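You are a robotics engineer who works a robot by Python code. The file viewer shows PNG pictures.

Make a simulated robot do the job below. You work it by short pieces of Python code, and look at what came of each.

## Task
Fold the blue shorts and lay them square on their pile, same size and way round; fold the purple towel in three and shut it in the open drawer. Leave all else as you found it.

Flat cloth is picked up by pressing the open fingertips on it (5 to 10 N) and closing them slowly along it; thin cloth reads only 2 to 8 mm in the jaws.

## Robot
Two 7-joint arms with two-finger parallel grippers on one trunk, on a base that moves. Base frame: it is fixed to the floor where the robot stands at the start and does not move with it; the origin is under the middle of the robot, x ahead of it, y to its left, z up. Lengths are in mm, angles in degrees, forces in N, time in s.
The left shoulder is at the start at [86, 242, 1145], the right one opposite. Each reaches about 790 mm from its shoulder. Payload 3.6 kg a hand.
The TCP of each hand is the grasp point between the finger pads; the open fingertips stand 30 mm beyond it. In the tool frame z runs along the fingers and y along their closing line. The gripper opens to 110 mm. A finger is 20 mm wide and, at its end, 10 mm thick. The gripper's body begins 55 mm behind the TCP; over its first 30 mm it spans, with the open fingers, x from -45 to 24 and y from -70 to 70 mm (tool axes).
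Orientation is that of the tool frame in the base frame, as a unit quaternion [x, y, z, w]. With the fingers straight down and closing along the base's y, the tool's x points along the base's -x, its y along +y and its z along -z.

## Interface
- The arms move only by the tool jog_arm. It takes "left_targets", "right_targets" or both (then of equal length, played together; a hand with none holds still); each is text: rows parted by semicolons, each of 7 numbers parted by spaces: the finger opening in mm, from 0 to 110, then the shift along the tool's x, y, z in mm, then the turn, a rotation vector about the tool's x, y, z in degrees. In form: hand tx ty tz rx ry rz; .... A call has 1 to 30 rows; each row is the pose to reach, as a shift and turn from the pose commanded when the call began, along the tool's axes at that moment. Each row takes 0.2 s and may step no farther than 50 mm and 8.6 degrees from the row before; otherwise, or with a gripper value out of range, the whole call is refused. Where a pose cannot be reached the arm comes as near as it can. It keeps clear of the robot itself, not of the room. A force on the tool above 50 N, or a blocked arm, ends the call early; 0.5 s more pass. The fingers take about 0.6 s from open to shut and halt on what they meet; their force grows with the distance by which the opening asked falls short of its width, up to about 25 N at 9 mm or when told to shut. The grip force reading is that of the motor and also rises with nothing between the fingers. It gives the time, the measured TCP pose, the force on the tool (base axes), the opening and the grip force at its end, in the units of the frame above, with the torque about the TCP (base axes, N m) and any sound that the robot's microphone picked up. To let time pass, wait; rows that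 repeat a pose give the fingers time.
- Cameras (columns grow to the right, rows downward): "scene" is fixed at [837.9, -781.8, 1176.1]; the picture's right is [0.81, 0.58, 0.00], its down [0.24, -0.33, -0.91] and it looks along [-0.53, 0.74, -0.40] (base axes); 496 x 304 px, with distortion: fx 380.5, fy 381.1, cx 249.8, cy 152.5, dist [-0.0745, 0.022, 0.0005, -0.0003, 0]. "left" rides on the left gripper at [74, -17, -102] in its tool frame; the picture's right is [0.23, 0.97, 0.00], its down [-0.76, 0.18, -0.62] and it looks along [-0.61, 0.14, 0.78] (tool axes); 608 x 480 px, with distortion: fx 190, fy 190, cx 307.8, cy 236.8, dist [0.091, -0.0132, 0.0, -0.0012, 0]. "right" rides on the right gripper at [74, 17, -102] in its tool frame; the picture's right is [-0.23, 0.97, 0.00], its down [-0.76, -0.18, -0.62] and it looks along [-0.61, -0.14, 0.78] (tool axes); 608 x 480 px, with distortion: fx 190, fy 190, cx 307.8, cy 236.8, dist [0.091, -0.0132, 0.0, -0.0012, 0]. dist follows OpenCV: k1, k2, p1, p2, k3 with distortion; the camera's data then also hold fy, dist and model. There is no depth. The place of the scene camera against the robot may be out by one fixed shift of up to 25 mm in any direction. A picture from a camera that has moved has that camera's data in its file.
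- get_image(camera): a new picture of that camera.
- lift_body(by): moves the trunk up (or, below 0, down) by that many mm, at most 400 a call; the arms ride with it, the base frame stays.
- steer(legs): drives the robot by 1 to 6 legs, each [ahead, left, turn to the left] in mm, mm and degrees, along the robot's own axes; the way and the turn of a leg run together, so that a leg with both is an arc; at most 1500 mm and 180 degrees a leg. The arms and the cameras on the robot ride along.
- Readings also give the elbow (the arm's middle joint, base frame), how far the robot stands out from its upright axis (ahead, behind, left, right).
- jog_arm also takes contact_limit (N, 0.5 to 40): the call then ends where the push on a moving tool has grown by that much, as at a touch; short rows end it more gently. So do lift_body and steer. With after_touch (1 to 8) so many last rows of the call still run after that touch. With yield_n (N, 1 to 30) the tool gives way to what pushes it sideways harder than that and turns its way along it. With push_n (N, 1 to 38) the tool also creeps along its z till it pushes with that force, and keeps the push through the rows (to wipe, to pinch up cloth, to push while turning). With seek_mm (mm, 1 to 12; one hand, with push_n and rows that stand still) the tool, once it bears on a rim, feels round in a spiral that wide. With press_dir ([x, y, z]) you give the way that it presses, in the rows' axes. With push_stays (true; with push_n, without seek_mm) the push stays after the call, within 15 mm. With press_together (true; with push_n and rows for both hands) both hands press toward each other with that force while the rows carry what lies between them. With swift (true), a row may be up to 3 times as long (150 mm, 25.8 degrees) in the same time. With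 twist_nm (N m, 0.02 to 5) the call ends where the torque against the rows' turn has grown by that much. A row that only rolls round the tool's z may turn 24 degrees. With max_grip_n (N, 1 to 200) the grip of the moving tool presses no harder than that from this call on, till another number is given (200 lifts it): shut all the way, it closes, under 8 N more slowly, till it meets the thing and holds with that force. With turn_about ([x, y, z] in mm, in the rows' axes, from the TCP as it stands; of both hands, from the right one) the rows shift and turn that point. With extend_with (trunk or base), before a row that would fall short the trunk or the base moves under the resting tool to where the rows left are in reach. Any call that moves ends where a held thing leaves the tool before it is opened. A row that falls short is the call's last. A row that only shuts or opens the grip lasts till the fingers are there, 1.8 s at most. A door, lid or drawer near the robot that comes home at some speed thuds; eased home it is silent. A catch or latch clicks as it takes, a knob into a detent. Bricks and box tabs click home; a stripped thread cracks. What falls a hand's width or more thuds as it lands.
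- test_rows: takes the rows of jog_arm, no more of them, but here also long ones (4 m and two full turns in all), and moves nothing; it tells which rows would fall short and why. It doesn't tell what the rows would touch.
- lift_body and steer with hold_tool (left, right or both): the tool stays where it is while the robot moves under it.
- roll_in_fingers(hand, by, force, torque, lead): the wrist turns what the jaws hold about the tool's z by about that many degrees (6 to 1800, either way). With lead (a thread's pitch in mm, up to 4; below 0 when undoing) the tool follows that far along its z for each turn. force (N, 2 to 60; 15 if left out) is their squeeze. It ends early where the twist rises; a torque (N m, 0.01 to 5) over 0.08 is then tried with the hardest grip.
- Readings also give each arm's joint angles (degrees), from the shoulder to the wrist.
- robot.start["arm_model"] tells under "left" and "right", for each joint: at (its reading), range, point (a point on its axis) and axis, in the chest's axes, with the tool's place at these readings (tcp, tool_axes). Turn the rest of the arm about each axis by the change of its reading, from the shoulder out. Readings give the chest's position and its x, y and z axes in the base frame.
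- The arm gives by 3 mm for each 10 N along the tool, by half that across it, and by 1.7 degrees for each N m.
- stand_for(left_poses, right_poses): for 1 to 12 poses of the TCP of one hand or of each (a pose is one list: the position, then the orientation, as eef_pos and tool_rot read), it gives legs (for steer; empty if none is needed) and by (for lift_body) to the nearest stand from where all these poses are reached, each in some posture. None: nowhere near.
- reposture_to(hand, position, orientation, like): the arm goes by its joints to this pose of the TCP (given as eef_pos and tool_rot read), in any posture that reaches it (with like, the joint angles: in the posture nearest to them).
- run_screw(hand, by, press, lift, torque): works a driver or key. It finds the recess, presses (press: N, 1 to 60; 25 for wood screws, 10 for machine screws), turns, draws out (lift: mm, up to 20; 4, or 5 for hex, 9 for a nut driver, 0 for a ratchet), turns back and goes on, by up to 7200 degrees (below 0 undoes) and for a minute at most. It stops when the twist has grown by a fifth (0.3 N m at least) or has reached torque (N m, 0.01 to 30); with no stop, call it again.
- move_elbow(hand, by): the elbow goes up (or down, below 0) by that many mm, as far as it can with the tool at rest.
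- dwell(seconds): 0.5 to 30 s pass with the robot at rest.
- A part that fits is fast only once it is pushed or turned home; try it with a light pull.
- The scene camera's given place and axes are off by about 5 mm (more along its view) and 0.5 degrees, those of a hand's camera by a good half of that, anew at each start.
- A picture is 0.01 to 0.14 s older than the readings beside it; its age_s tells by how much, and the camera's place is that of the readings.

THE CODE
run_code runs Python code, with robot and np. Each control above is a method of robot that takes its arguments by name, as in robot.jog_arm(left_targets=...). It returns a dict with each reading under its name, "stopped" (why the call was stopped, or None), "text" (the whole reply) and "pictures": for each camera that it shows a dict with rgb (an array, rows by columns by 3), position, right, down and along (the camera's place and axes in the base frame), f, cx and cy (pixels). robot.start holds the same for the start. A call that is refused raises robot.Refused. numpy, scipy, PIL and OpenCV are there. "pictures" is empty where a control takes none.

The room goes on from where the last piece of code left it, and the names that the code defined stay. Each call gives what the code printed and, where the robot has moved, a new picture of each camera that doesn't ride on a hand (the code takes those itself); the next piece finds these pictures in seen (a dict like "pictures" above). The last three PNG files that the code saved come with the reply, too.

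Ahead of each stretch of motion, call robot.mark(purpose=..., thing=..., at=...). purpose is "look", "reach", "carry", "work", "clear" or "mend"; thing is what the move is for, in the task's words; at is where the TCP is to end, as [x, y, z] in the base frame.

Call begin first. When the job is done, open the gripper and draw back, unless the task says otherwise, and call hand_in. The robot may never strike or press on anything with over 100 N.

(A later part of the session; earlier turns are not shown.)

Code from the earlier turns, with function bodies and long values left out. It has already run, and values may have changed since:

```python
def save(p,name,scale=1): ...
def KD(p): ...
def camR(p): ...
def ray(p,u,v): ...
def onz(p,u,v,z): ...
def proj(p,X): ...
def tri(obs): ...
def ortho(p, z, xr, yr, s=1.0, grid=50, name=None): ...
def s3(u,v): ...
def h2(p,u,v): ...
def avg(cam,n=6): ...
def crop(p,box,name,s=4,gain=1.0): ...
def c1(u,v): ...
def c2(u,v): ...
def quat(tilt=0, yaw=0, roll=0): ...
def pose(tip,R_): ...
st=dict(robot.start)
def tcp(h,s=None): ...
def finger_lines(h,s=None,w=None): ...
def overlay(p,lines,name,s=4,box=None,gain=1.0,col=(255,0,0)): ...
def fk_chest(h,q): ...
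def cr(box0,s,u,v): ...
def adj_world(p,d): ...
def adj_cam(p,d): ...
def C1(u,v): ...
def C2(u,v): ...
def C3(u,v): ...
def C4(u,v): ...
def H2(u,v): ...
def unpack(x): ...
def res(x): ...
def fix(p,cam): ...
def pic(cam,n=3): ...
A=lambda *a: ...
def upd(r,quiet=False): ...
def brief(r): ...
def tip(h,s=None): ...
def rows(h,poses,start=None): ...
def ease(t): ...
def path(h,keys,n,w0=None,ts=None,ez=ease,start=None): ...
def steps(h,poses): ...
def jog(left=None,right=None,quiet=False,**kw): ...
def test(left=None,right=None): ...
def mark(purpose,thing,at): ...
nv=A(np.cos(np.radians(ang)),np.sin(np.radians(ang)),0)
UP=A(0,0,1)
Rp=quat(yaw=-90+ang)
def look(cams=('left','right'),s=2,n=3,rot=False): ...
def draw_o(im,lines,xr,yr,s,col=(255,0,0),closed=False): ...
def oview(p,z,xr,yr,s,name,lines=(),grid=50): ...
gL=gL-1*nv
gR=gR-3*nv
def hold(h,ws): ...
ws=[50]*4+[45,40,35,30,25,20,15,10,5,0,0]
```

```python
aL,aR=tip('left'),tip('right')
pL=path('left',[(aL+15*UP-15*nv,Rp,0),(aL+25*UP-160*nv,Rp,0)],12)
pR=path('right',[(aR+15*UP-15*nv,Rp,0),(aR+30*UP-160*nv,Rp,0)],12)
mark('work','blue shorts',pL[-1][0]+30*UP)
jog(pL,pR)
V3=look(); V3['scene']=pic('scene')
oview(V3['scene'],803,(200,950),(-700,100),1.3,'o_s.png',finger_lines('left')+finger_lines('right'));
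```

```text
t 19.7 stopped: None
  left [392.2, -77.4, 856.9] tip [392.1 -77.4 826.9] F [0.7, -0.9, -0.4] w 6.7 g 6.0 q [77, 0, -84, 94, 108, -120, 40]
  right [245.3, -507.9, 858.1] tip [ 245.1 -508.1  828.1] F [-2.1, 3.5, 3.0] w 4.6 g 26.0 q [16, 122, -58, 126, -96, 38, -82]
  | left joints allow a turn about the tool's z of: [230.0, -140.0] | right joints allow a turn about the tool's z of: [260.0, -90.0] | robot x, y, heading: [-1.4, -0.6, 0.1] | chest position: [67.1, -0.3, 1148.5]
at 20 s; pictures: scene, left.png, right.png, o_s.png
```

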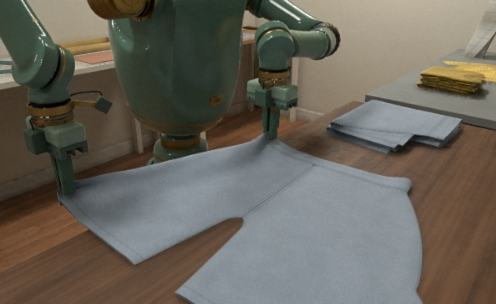

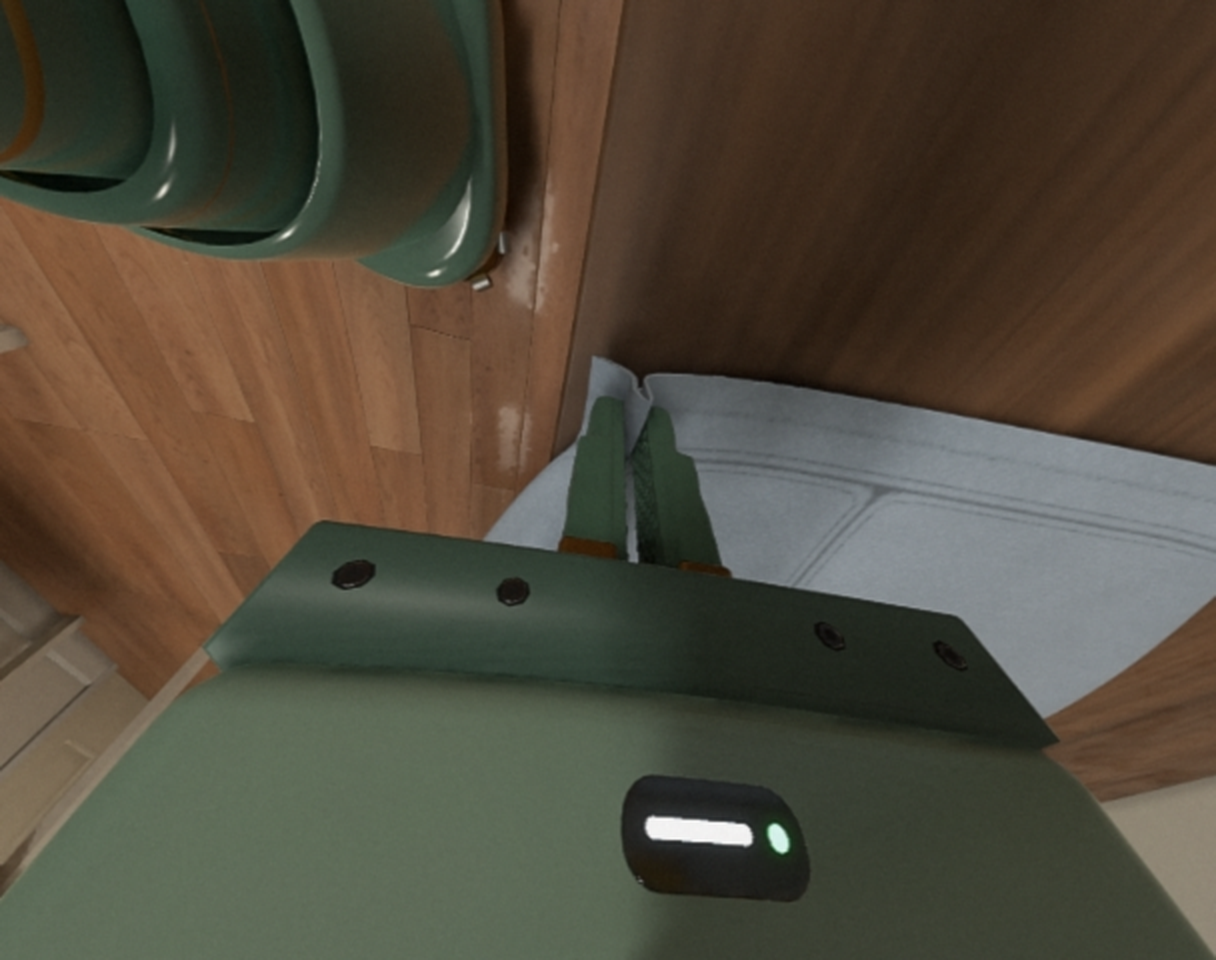

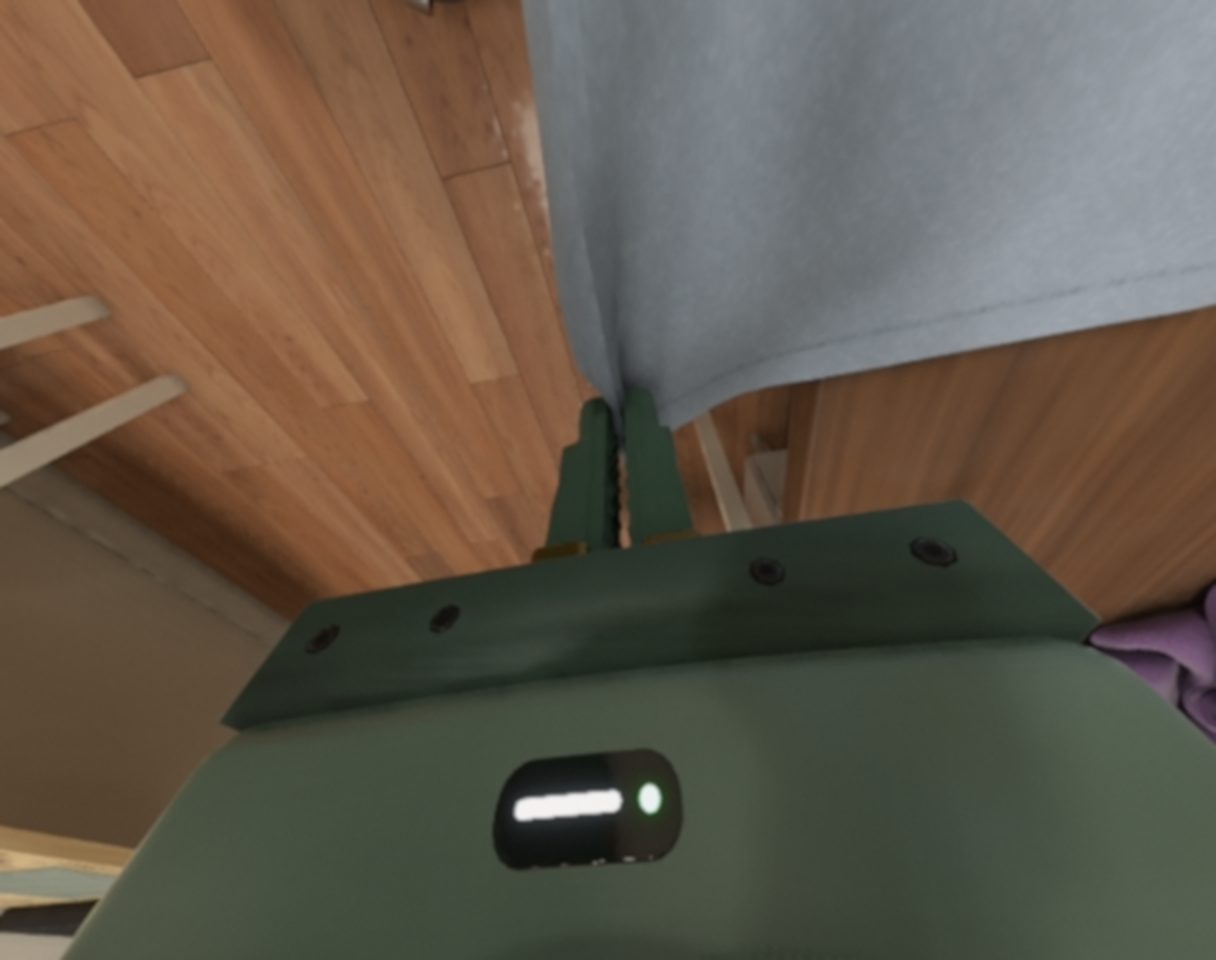

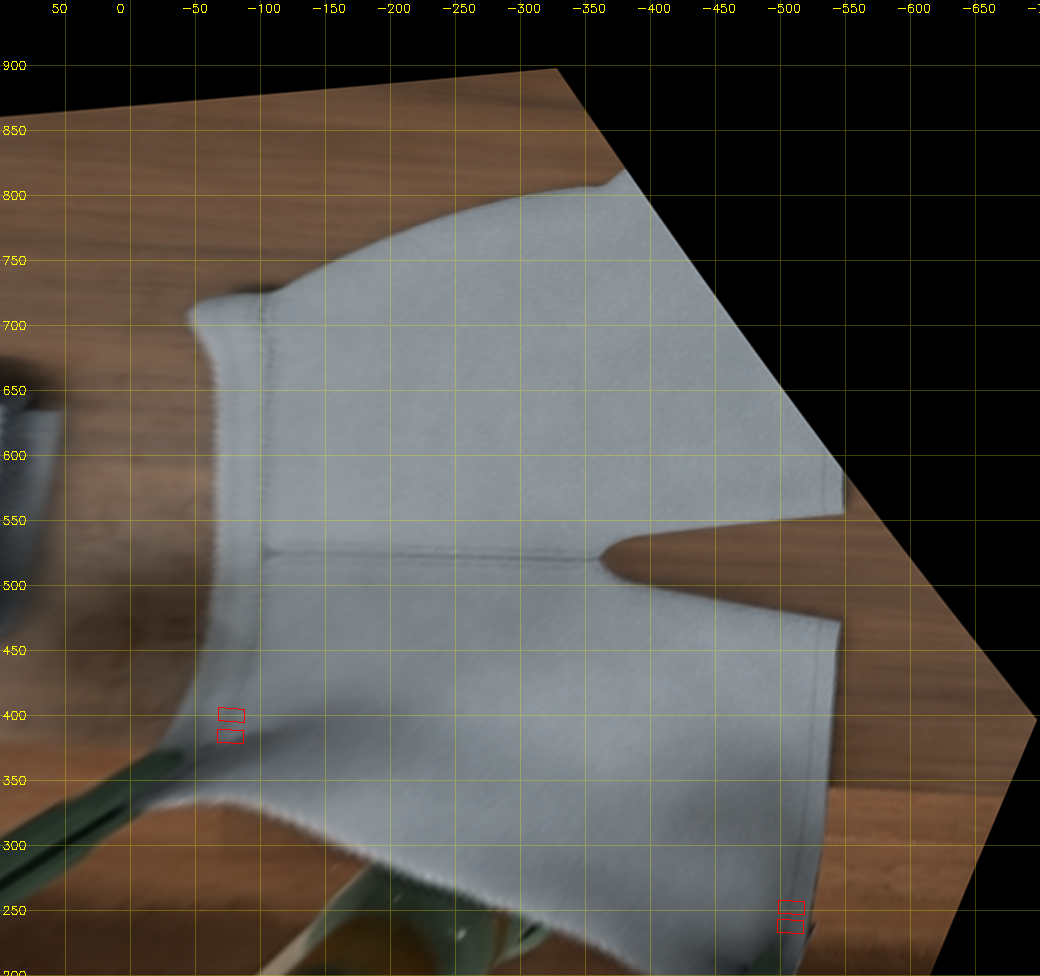

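```python
ang=-1.4; nv=A(np.cos(np.radians(ang)),np.sin(np.radians(ang)),0); uv_=A(nv[1],-nv[0],0); Rp=quat(yaw=-90+ang)
H0=A(525,-105,0)
def hinge(p,z): return H0+uv_*((p-H0)@uv_)+z*UP
hL=hinge(tip('left'),805); hR=hinge(tip('right'),800)
rL=np.linalg.norm(tip('left')-hL); rR=np.linalg.norm(tip('right')-hR); print(hL,hR,rL,rR)
def arc(h,hp,r,a1,n,k=lambda a:1.0):
    d=tip(h)-hp; a0=np.degrees(np.arctan2(d[2],-d@nv)); out=[]
    for t in ease(np.arange(1,n+1)/n):
        a=a0+(a1-a0)*t; out.append((hp+r*k(a)*(-np.cos(np.radians(a))*nv+np.sin(np.radians(a))*UP),Rp,0))
    return out
k=lambda a: np.interp(a,[0,10,40,70,90],[1,1,0.96,0.97,0.985])
pL=arc('left',hL,rL,90,14,k); pR=arc('right',hR,rR,90,14,k)
test(pL,pR)
mark('work','blue shorts',pR[-1][0]+30*UP)
jog(pL,pR)
V4=look()
```

```text
[525.59381227 -80.70273901 805.        ] [ 514.98809294 -514.66132197  800.        ] 135.3454742554503 271.40063889244453
L steps (np.float64(16.3), np.float64(1.2))
R steps (np.float64(34.1), np.float64(1.1))
every row is in reach
t 23.3 stopped: None
  left [526.4, -81.5, 968.1] tip [526.3 -81.5 938.1] F [0.5, -0.5, 0.0] w 6.7 g 5.3 q [92, -9, -72, 61, 119, -128, 21]
  right [514.8, -516.4, 1096.8] tip [ 514.8 -516.3 1066.8] F [-3.1, 3.2, 2.5] w 4.6 g 25.2 q [-22, 137, 8, 69, -69, 94, -126]
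  | left joints allow a turn about the tool's z of: [210.0, -180.0] | right joints allow a turn about the tool's z of: [300.0, -40.0] | robot x, y, heading: [-1.4, -0.6, 0.1] | chest position: [67.1, -0.3, 1148.3]
at 24 s; pictures: scene, left.png, right.png
```

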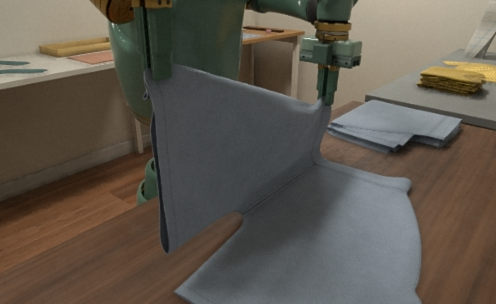

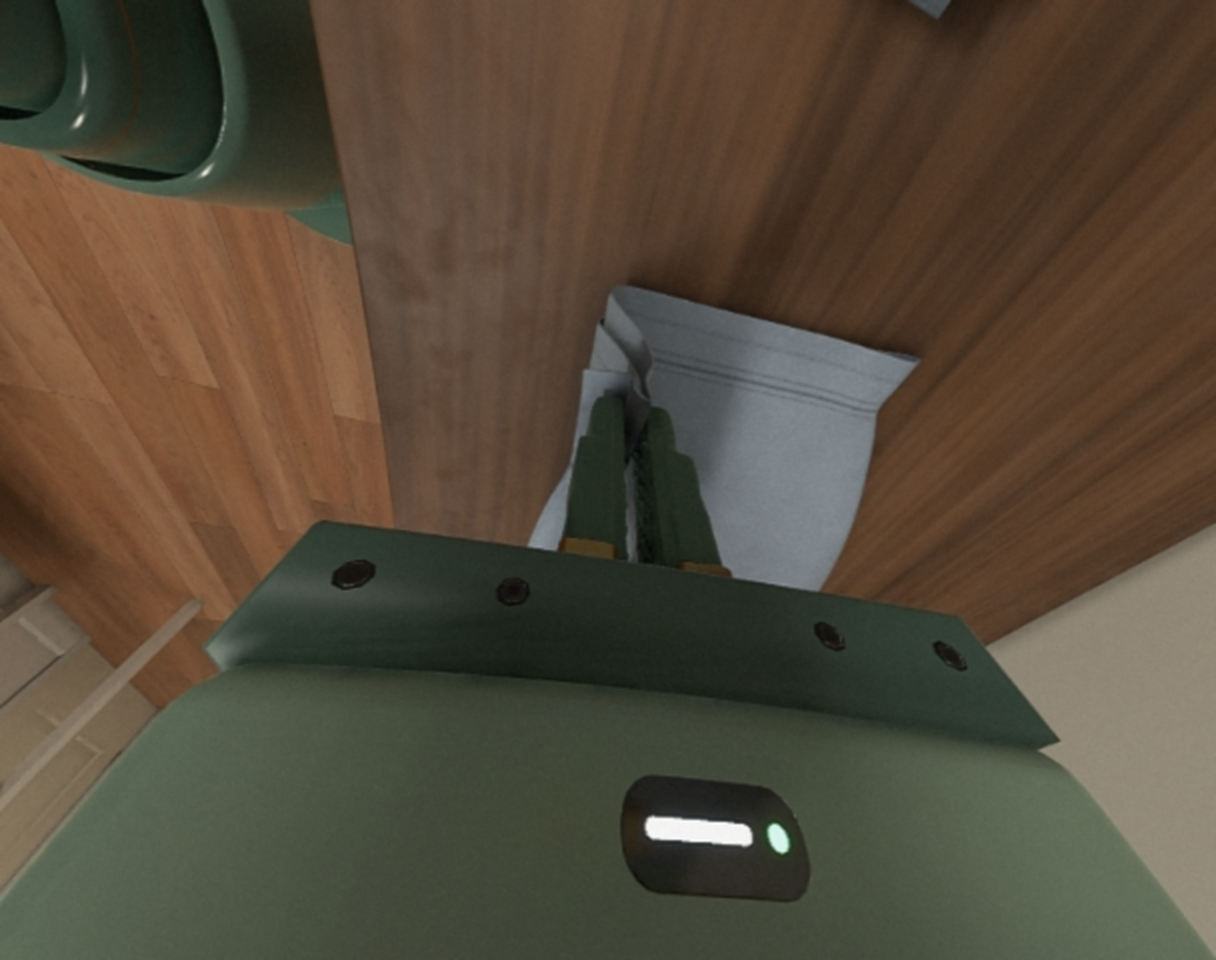

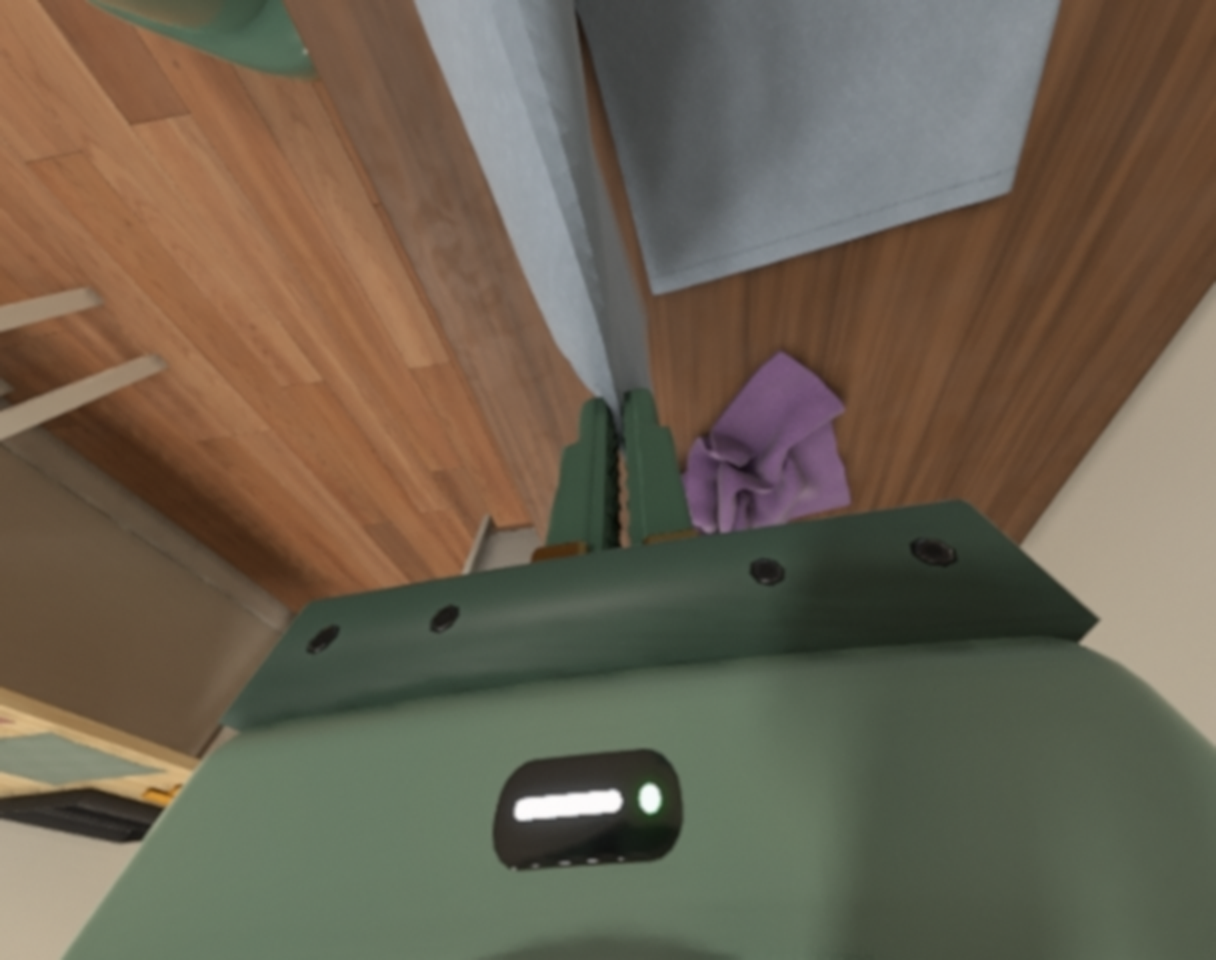

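```python
V4['scene']=pic('scene')
oview(V4['right'],802,(300,1050),(-1100,-350),1.4,'o_r.png')
print('far hem outer',onz(V4['right'],*H2(1012,191),802),'inner',onz(V4['right'],*H2(654,294),802))
print('far waist',tri([(V4['left'],*H2(919,360)),(V4['scene'],409,179)]),onz(V4['left'],*H2(878,412),803))
mark('work','blue shorts',tcp('right')[0])
upd(robot.steer(legs=[[115,-300,10]],hold_tool='both'))
print(st['robot x, y, heading'],st['stands out'],st['left_elbow'],st['right_elbow'])
```

```text
far hem outer [ 823.11285065 -552.47175431  802.        ] inner [ 542.18592951 -546.45851803  802.        ]
far waist (array([718.23159914, -69.10685651, 814.00982981]), [1.1, 1.1]) [ 727.23527025 -111.59759932  803.        ]
t 32.5 stopped: None
  left [530.6, -77.4, 968.5] tip [530.4 -77.4 938.5] F [0.1, -1.4, 0.0] w 6.7 g 5.1 q [88, 38, -73, 121, 134, -130, 27]
  right [519.4, -512.4, 1097.1] tip [ 519.4 -512.3 1067.1] F [-3.3, 3.3, 2.3] w 4.6 g 25.0 q [14, 139, 11, 135, -66, 78, -62]
  | robot x, y, heading: [144.5, -285.5, 10.1] | chest position: [211.3, -274.6, 1147.0]
[144.5, -285.5, 10.1] [480.0, 320.0, 480.0, 520.0] [413.1, 178.9, 1094.8] [324.1, -704.1, 1384.2]
at 33 s; pictures: scene, o_r.png
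```

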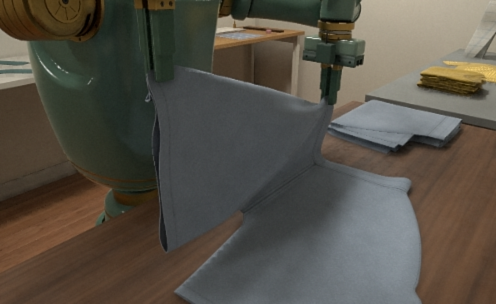

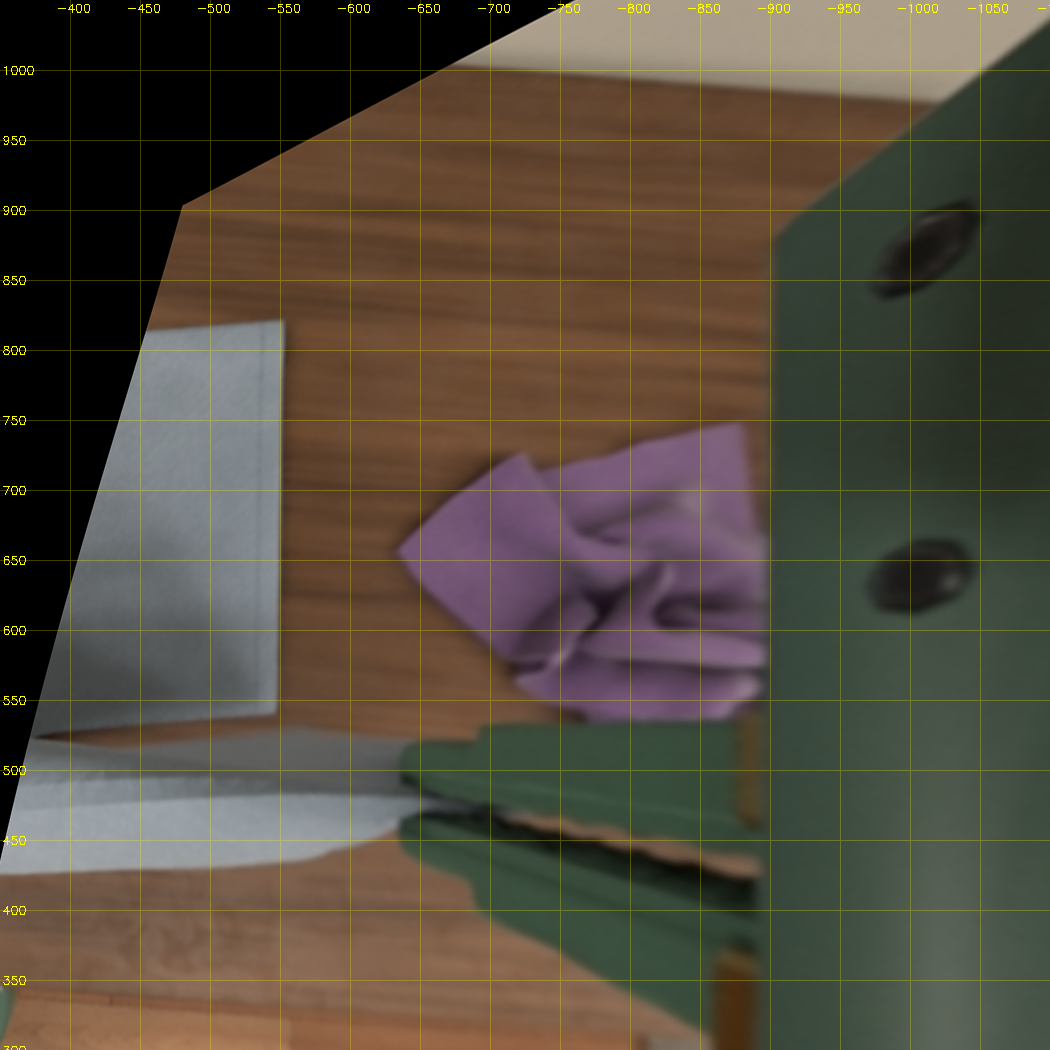

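```python
V5={c:pic(c) for c in('left','right','scene')}
oview(V5['right'],802,(400,950),(-1000,-350),1.4,'o_r.png')
oview(V5['scene'],803,(400,950),(-700,100),1.3,'o_s.png')
oview(V5['left'],803,(400,950),(-400,100),1.4,'o_l.png');
```

```text
at 34 s; pictures: o_r.png, o_s.png, o_l.png
```

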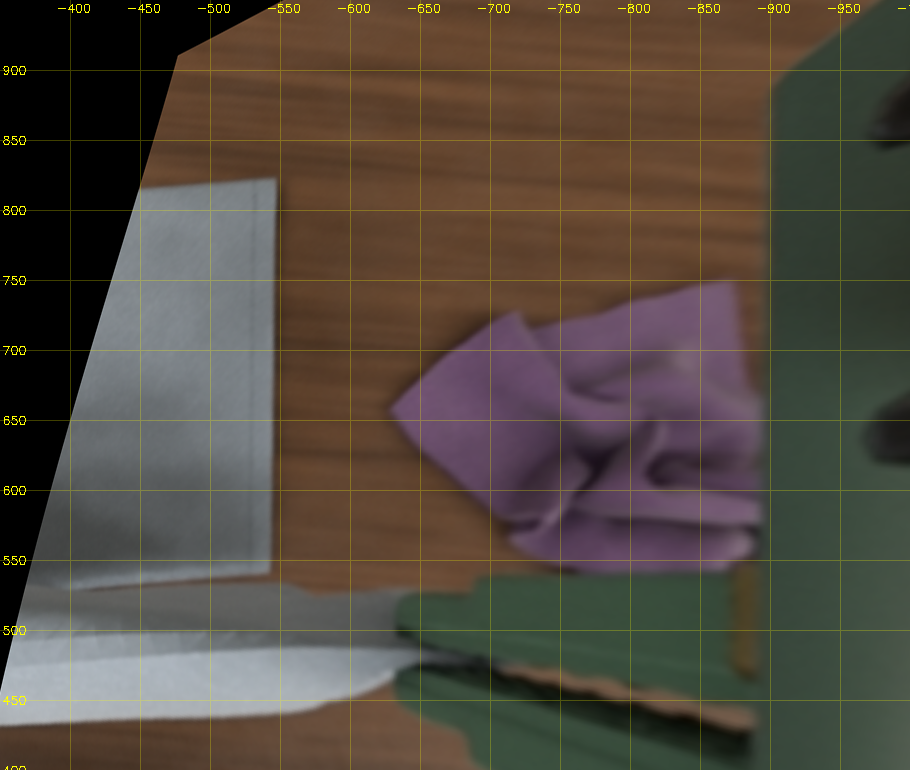

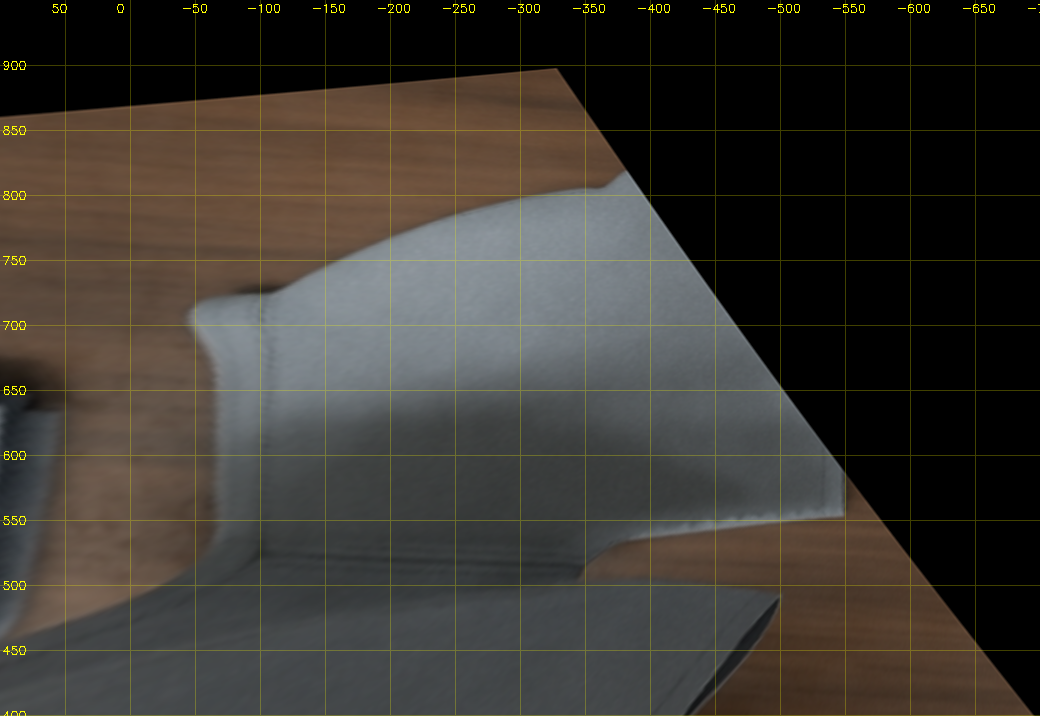

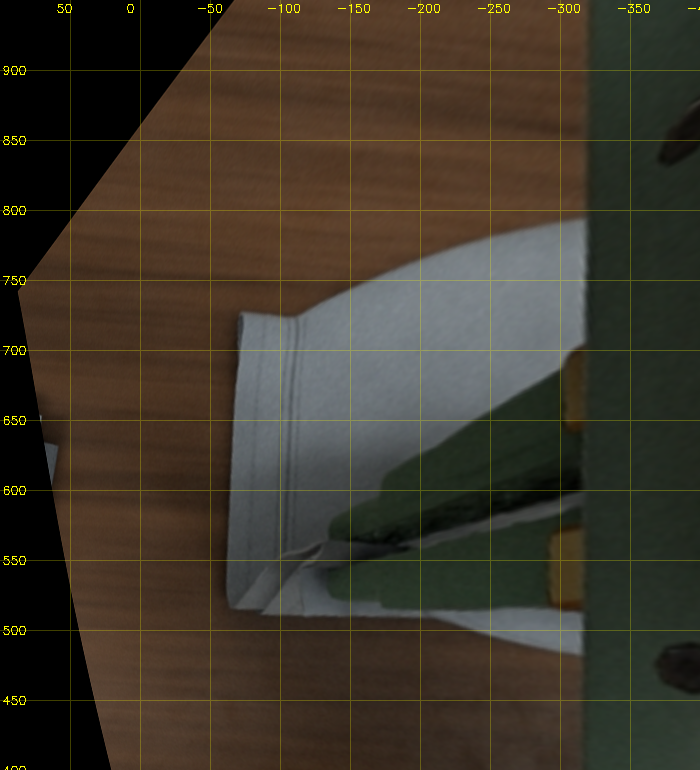

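```python
eL=A(661,-86,813); eR=A(774,-524,810)
def down_arc(h,e,n,stop_h):
    a=tip(h); out=[]
    H=a[2]-e[2]; amax=np.arccos(stop_h/H)
    for t in ease(np.arange(1,n+1)/n):
        th=amax*t; p=a+(e-a)*np.sin(th)*(1-0.05*np.sin(2*th)); p[2]=e[2]+H*np.cos(th)*(1-0.03*np.sin(2*th)); out.append((p,Rp,0))
    return out
pL=down_arc('left',eL,14,28); pR=down_arc('right',eR,14,50)
print(pL[-1][0],pR[-1][0]); test(pL,pR)
mark('work','blue shorts',eR+30*UP)
jog(pL,pR)
V6=look(); V6['scene']=pic('scene')
oview(V6['scene'],806,(400,950),(-700,100),1.3,'o_s.png',finger_lines('left')+finger_lines('right'));
```

```text
[654.94077456 -85.60084639 840.6346284 ] [ 764.37651311 -523.55667311  859.42770945]
L steps (np.float64(14.7), np.float64(0.6))
R steps (np.float64(30.0), np.float64(0.3))
every row is in reach
t 37.3 stopped: None
  left [655.1, -85.4, 870.7] tip [655.1 -85.4 840.7] F [0.5, 0.7, -0.3] w 6.7 g 5.7 q [74, 22, -65, 86, 108, -127, 0]
  right [764.9, -523.7, 889.4] tip [ 764.9 -523.7  859.4] F [-3.3, 2.2, 3.4] w 4.6 g 25.0 q [-56, 141, 37, 81, -81, 68, -72]
  | left joints allow a turn about the tool's z of: [180.0, -180.0] | right joints allow a turn about the tool's z of: [240.0, -100.0] | robot x, y, heading: [144.5, -285.4, 10.1] | chest position: [211.8, -274.5, 1146.6]
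at 37 s; pictures: scene, left.png, right.png, o_s.png
```

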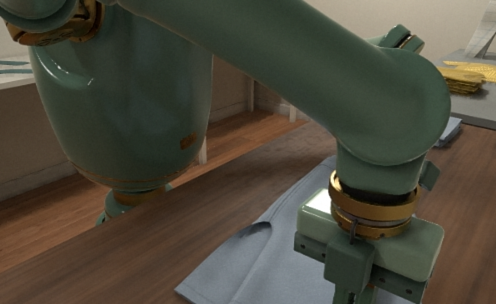

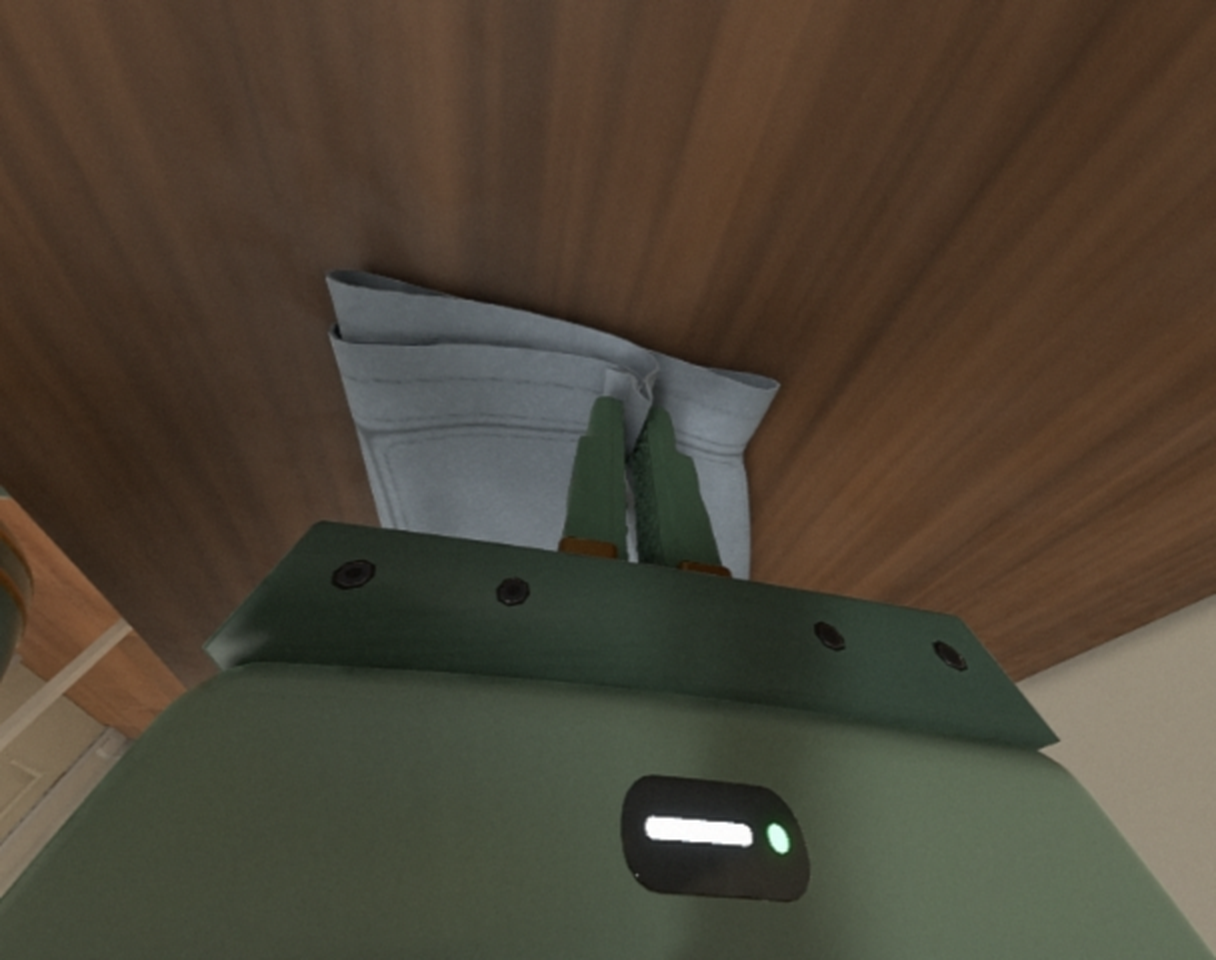

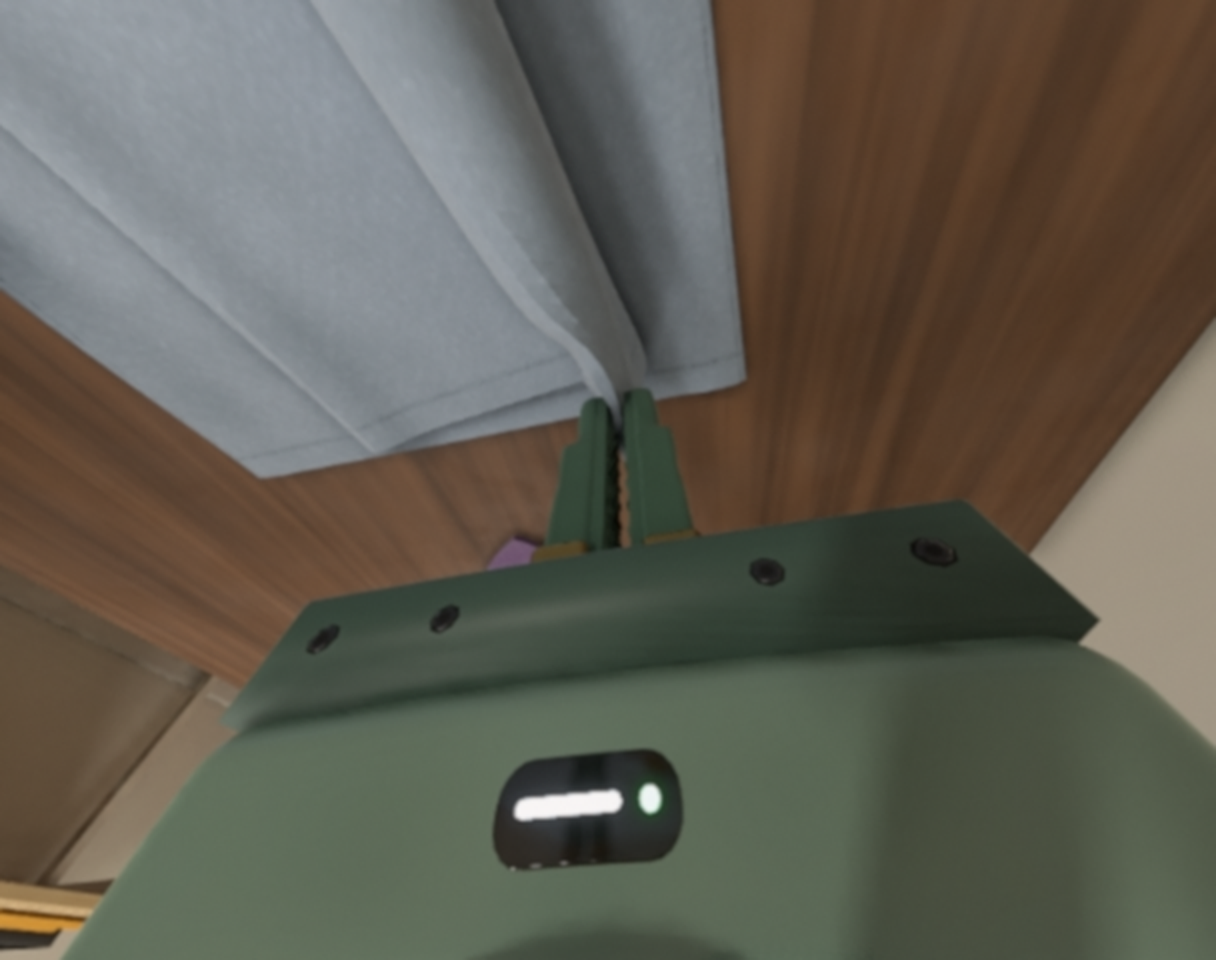

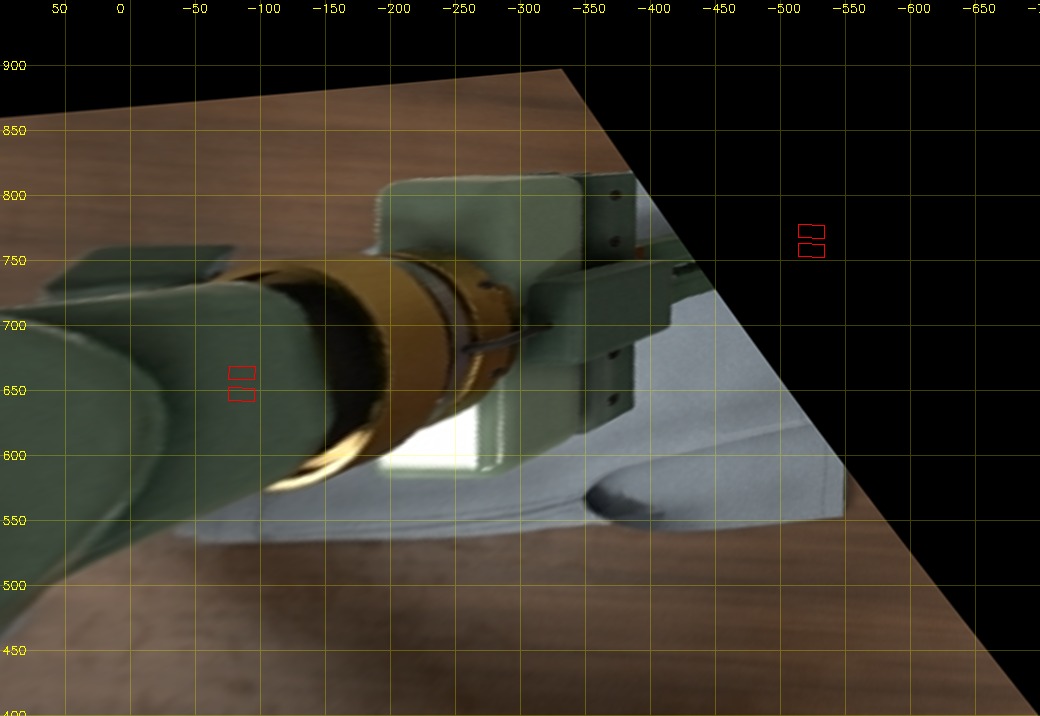

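```python
oview(V6['right'],806,(450,900),(-700,-400),2.2,'o_r.png',finger_lines('right'))
oview(V6['left'],808,(450,850),(-300,0),2.4,'o_l.png',finger_lines('left'))
crop(V6['scene'],(160,160,340,304),'c1.png',7,1.4)
```

```text
at 37 s; pictures: o_r.png, o_l.png, c1.png
```

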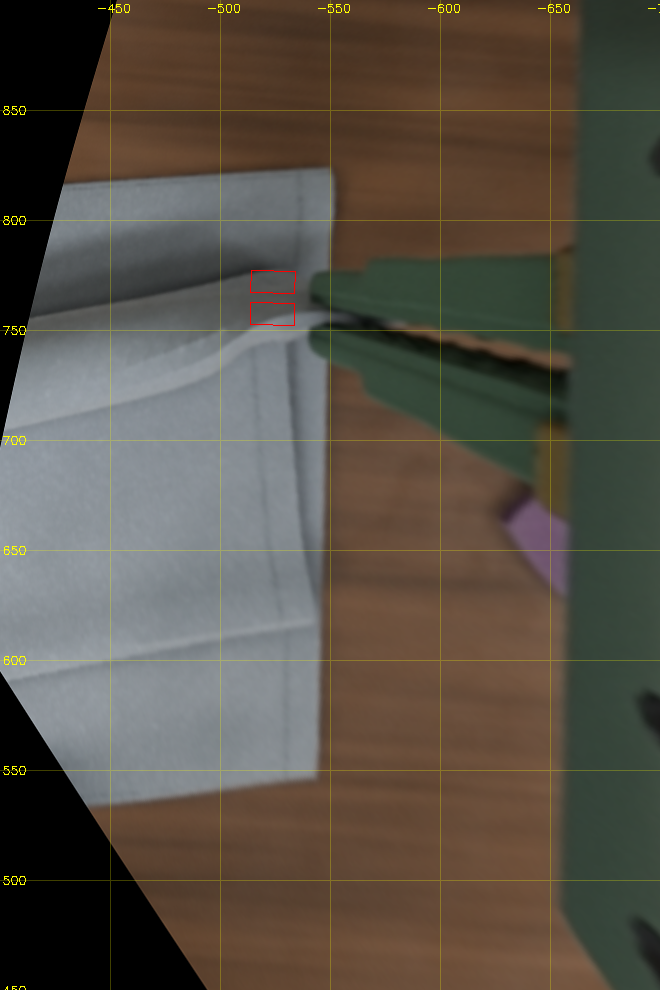

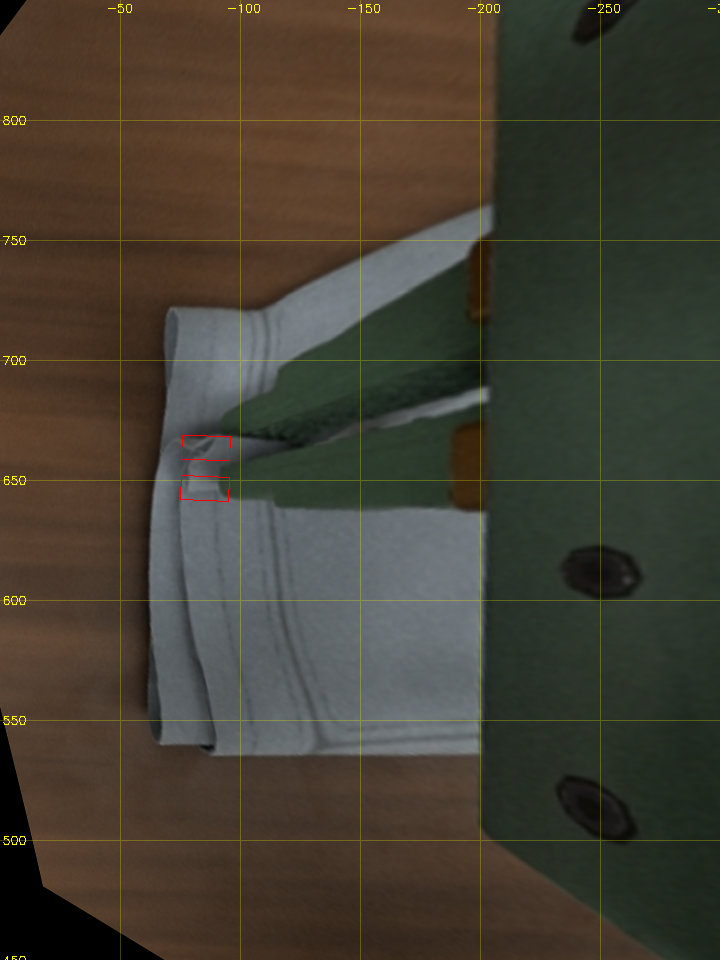

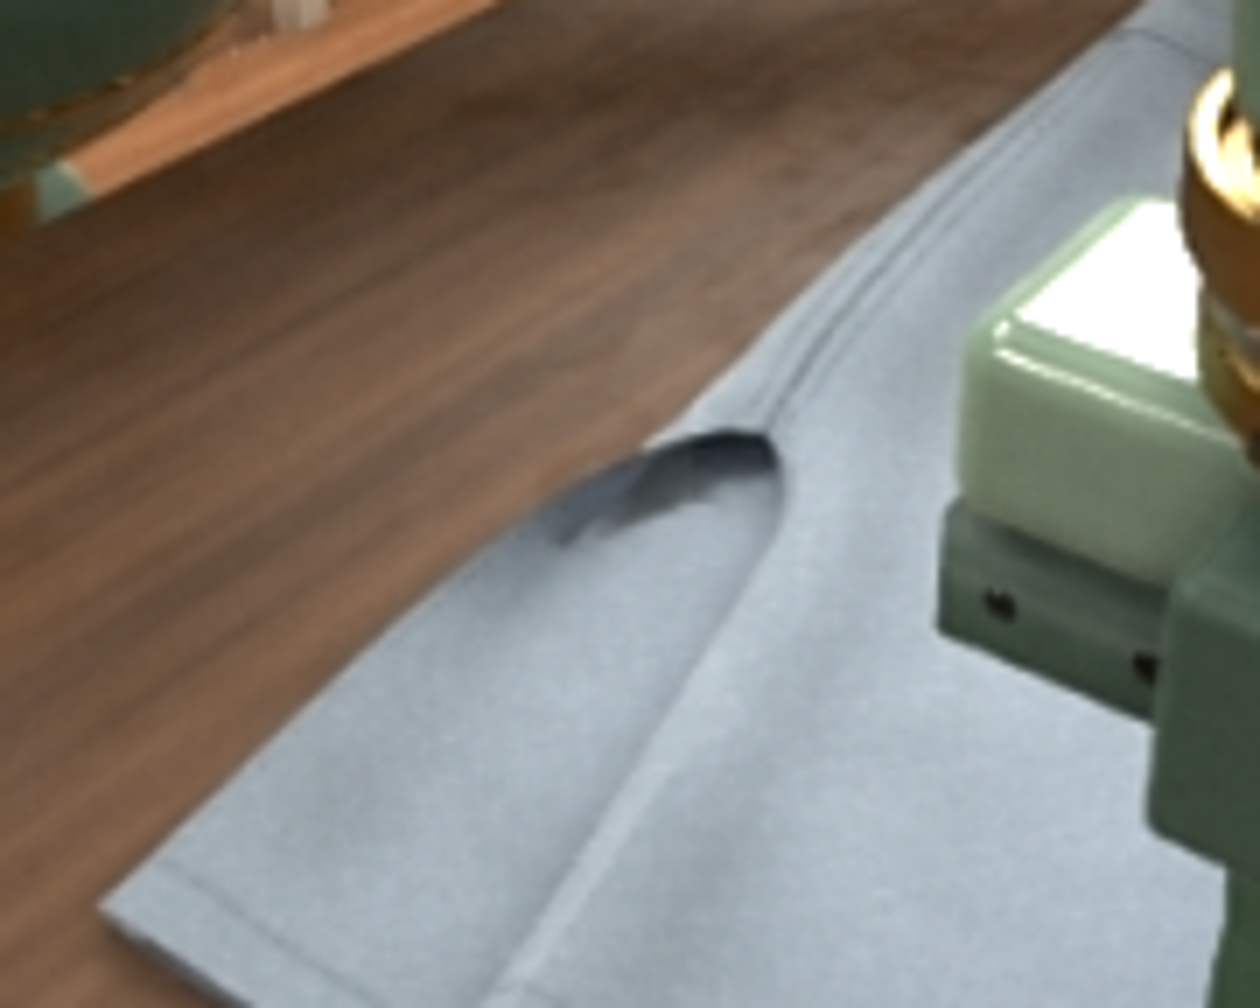

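```python
apL=A(520,-80,936); apR=A(508,-514,1062)
pL=path('left',[(A(600,-83,892),Rp,0),(apL,Rp,0)],11,ts=[0.5,1])
pR=path('right',[(A(650,-519,968),Rp,0),(apR,Rp,0)],11,ts=[0.5,1])
test(pL,pR)
mark('mend','blue shorts',apR+30*UP)
jog(pL,pR)
V7=look(); V7['scene']=pic('scene')
oview(V7['scene'],803,(400,950),(-700,100),1.3,'o_s.png',finger_lines('left')+finger_lines('right'));
```

```text
L steps (np.float64(19.1), np.float64(0.0))
R steps (np.float64(37.0), np.float64(0.0))
every row is in reach
t 40.0 stopped: None
  left [519.2, -80.1, 966.3] tip [519.3 -80.  936.3] F [0.7, -0.8, -0.1] w 6.7 g 5.5 q [88, 38, -73, 124, 133, -130, 29]
  right [508.2, -513.4, 1091.8] tip [ 508.2 -513.4 1061.8] F [-3.0, 2.5, 2.7] w 4.6 g 24.9 q [5, 120, 28, 138, -85, 98, -54]
  | left joints allow a turn about the tool's z of: [220.0, -190.0] | right joints allow a turn about the tool's z of: [230.0, -110.0] | robot x, y, heading: [144.5, -285.4, 10.1] | chest position: [211.7, -274.5, 1146.8]
at 42 s; pictures: scene, left.png, right.png, o_s.png
```

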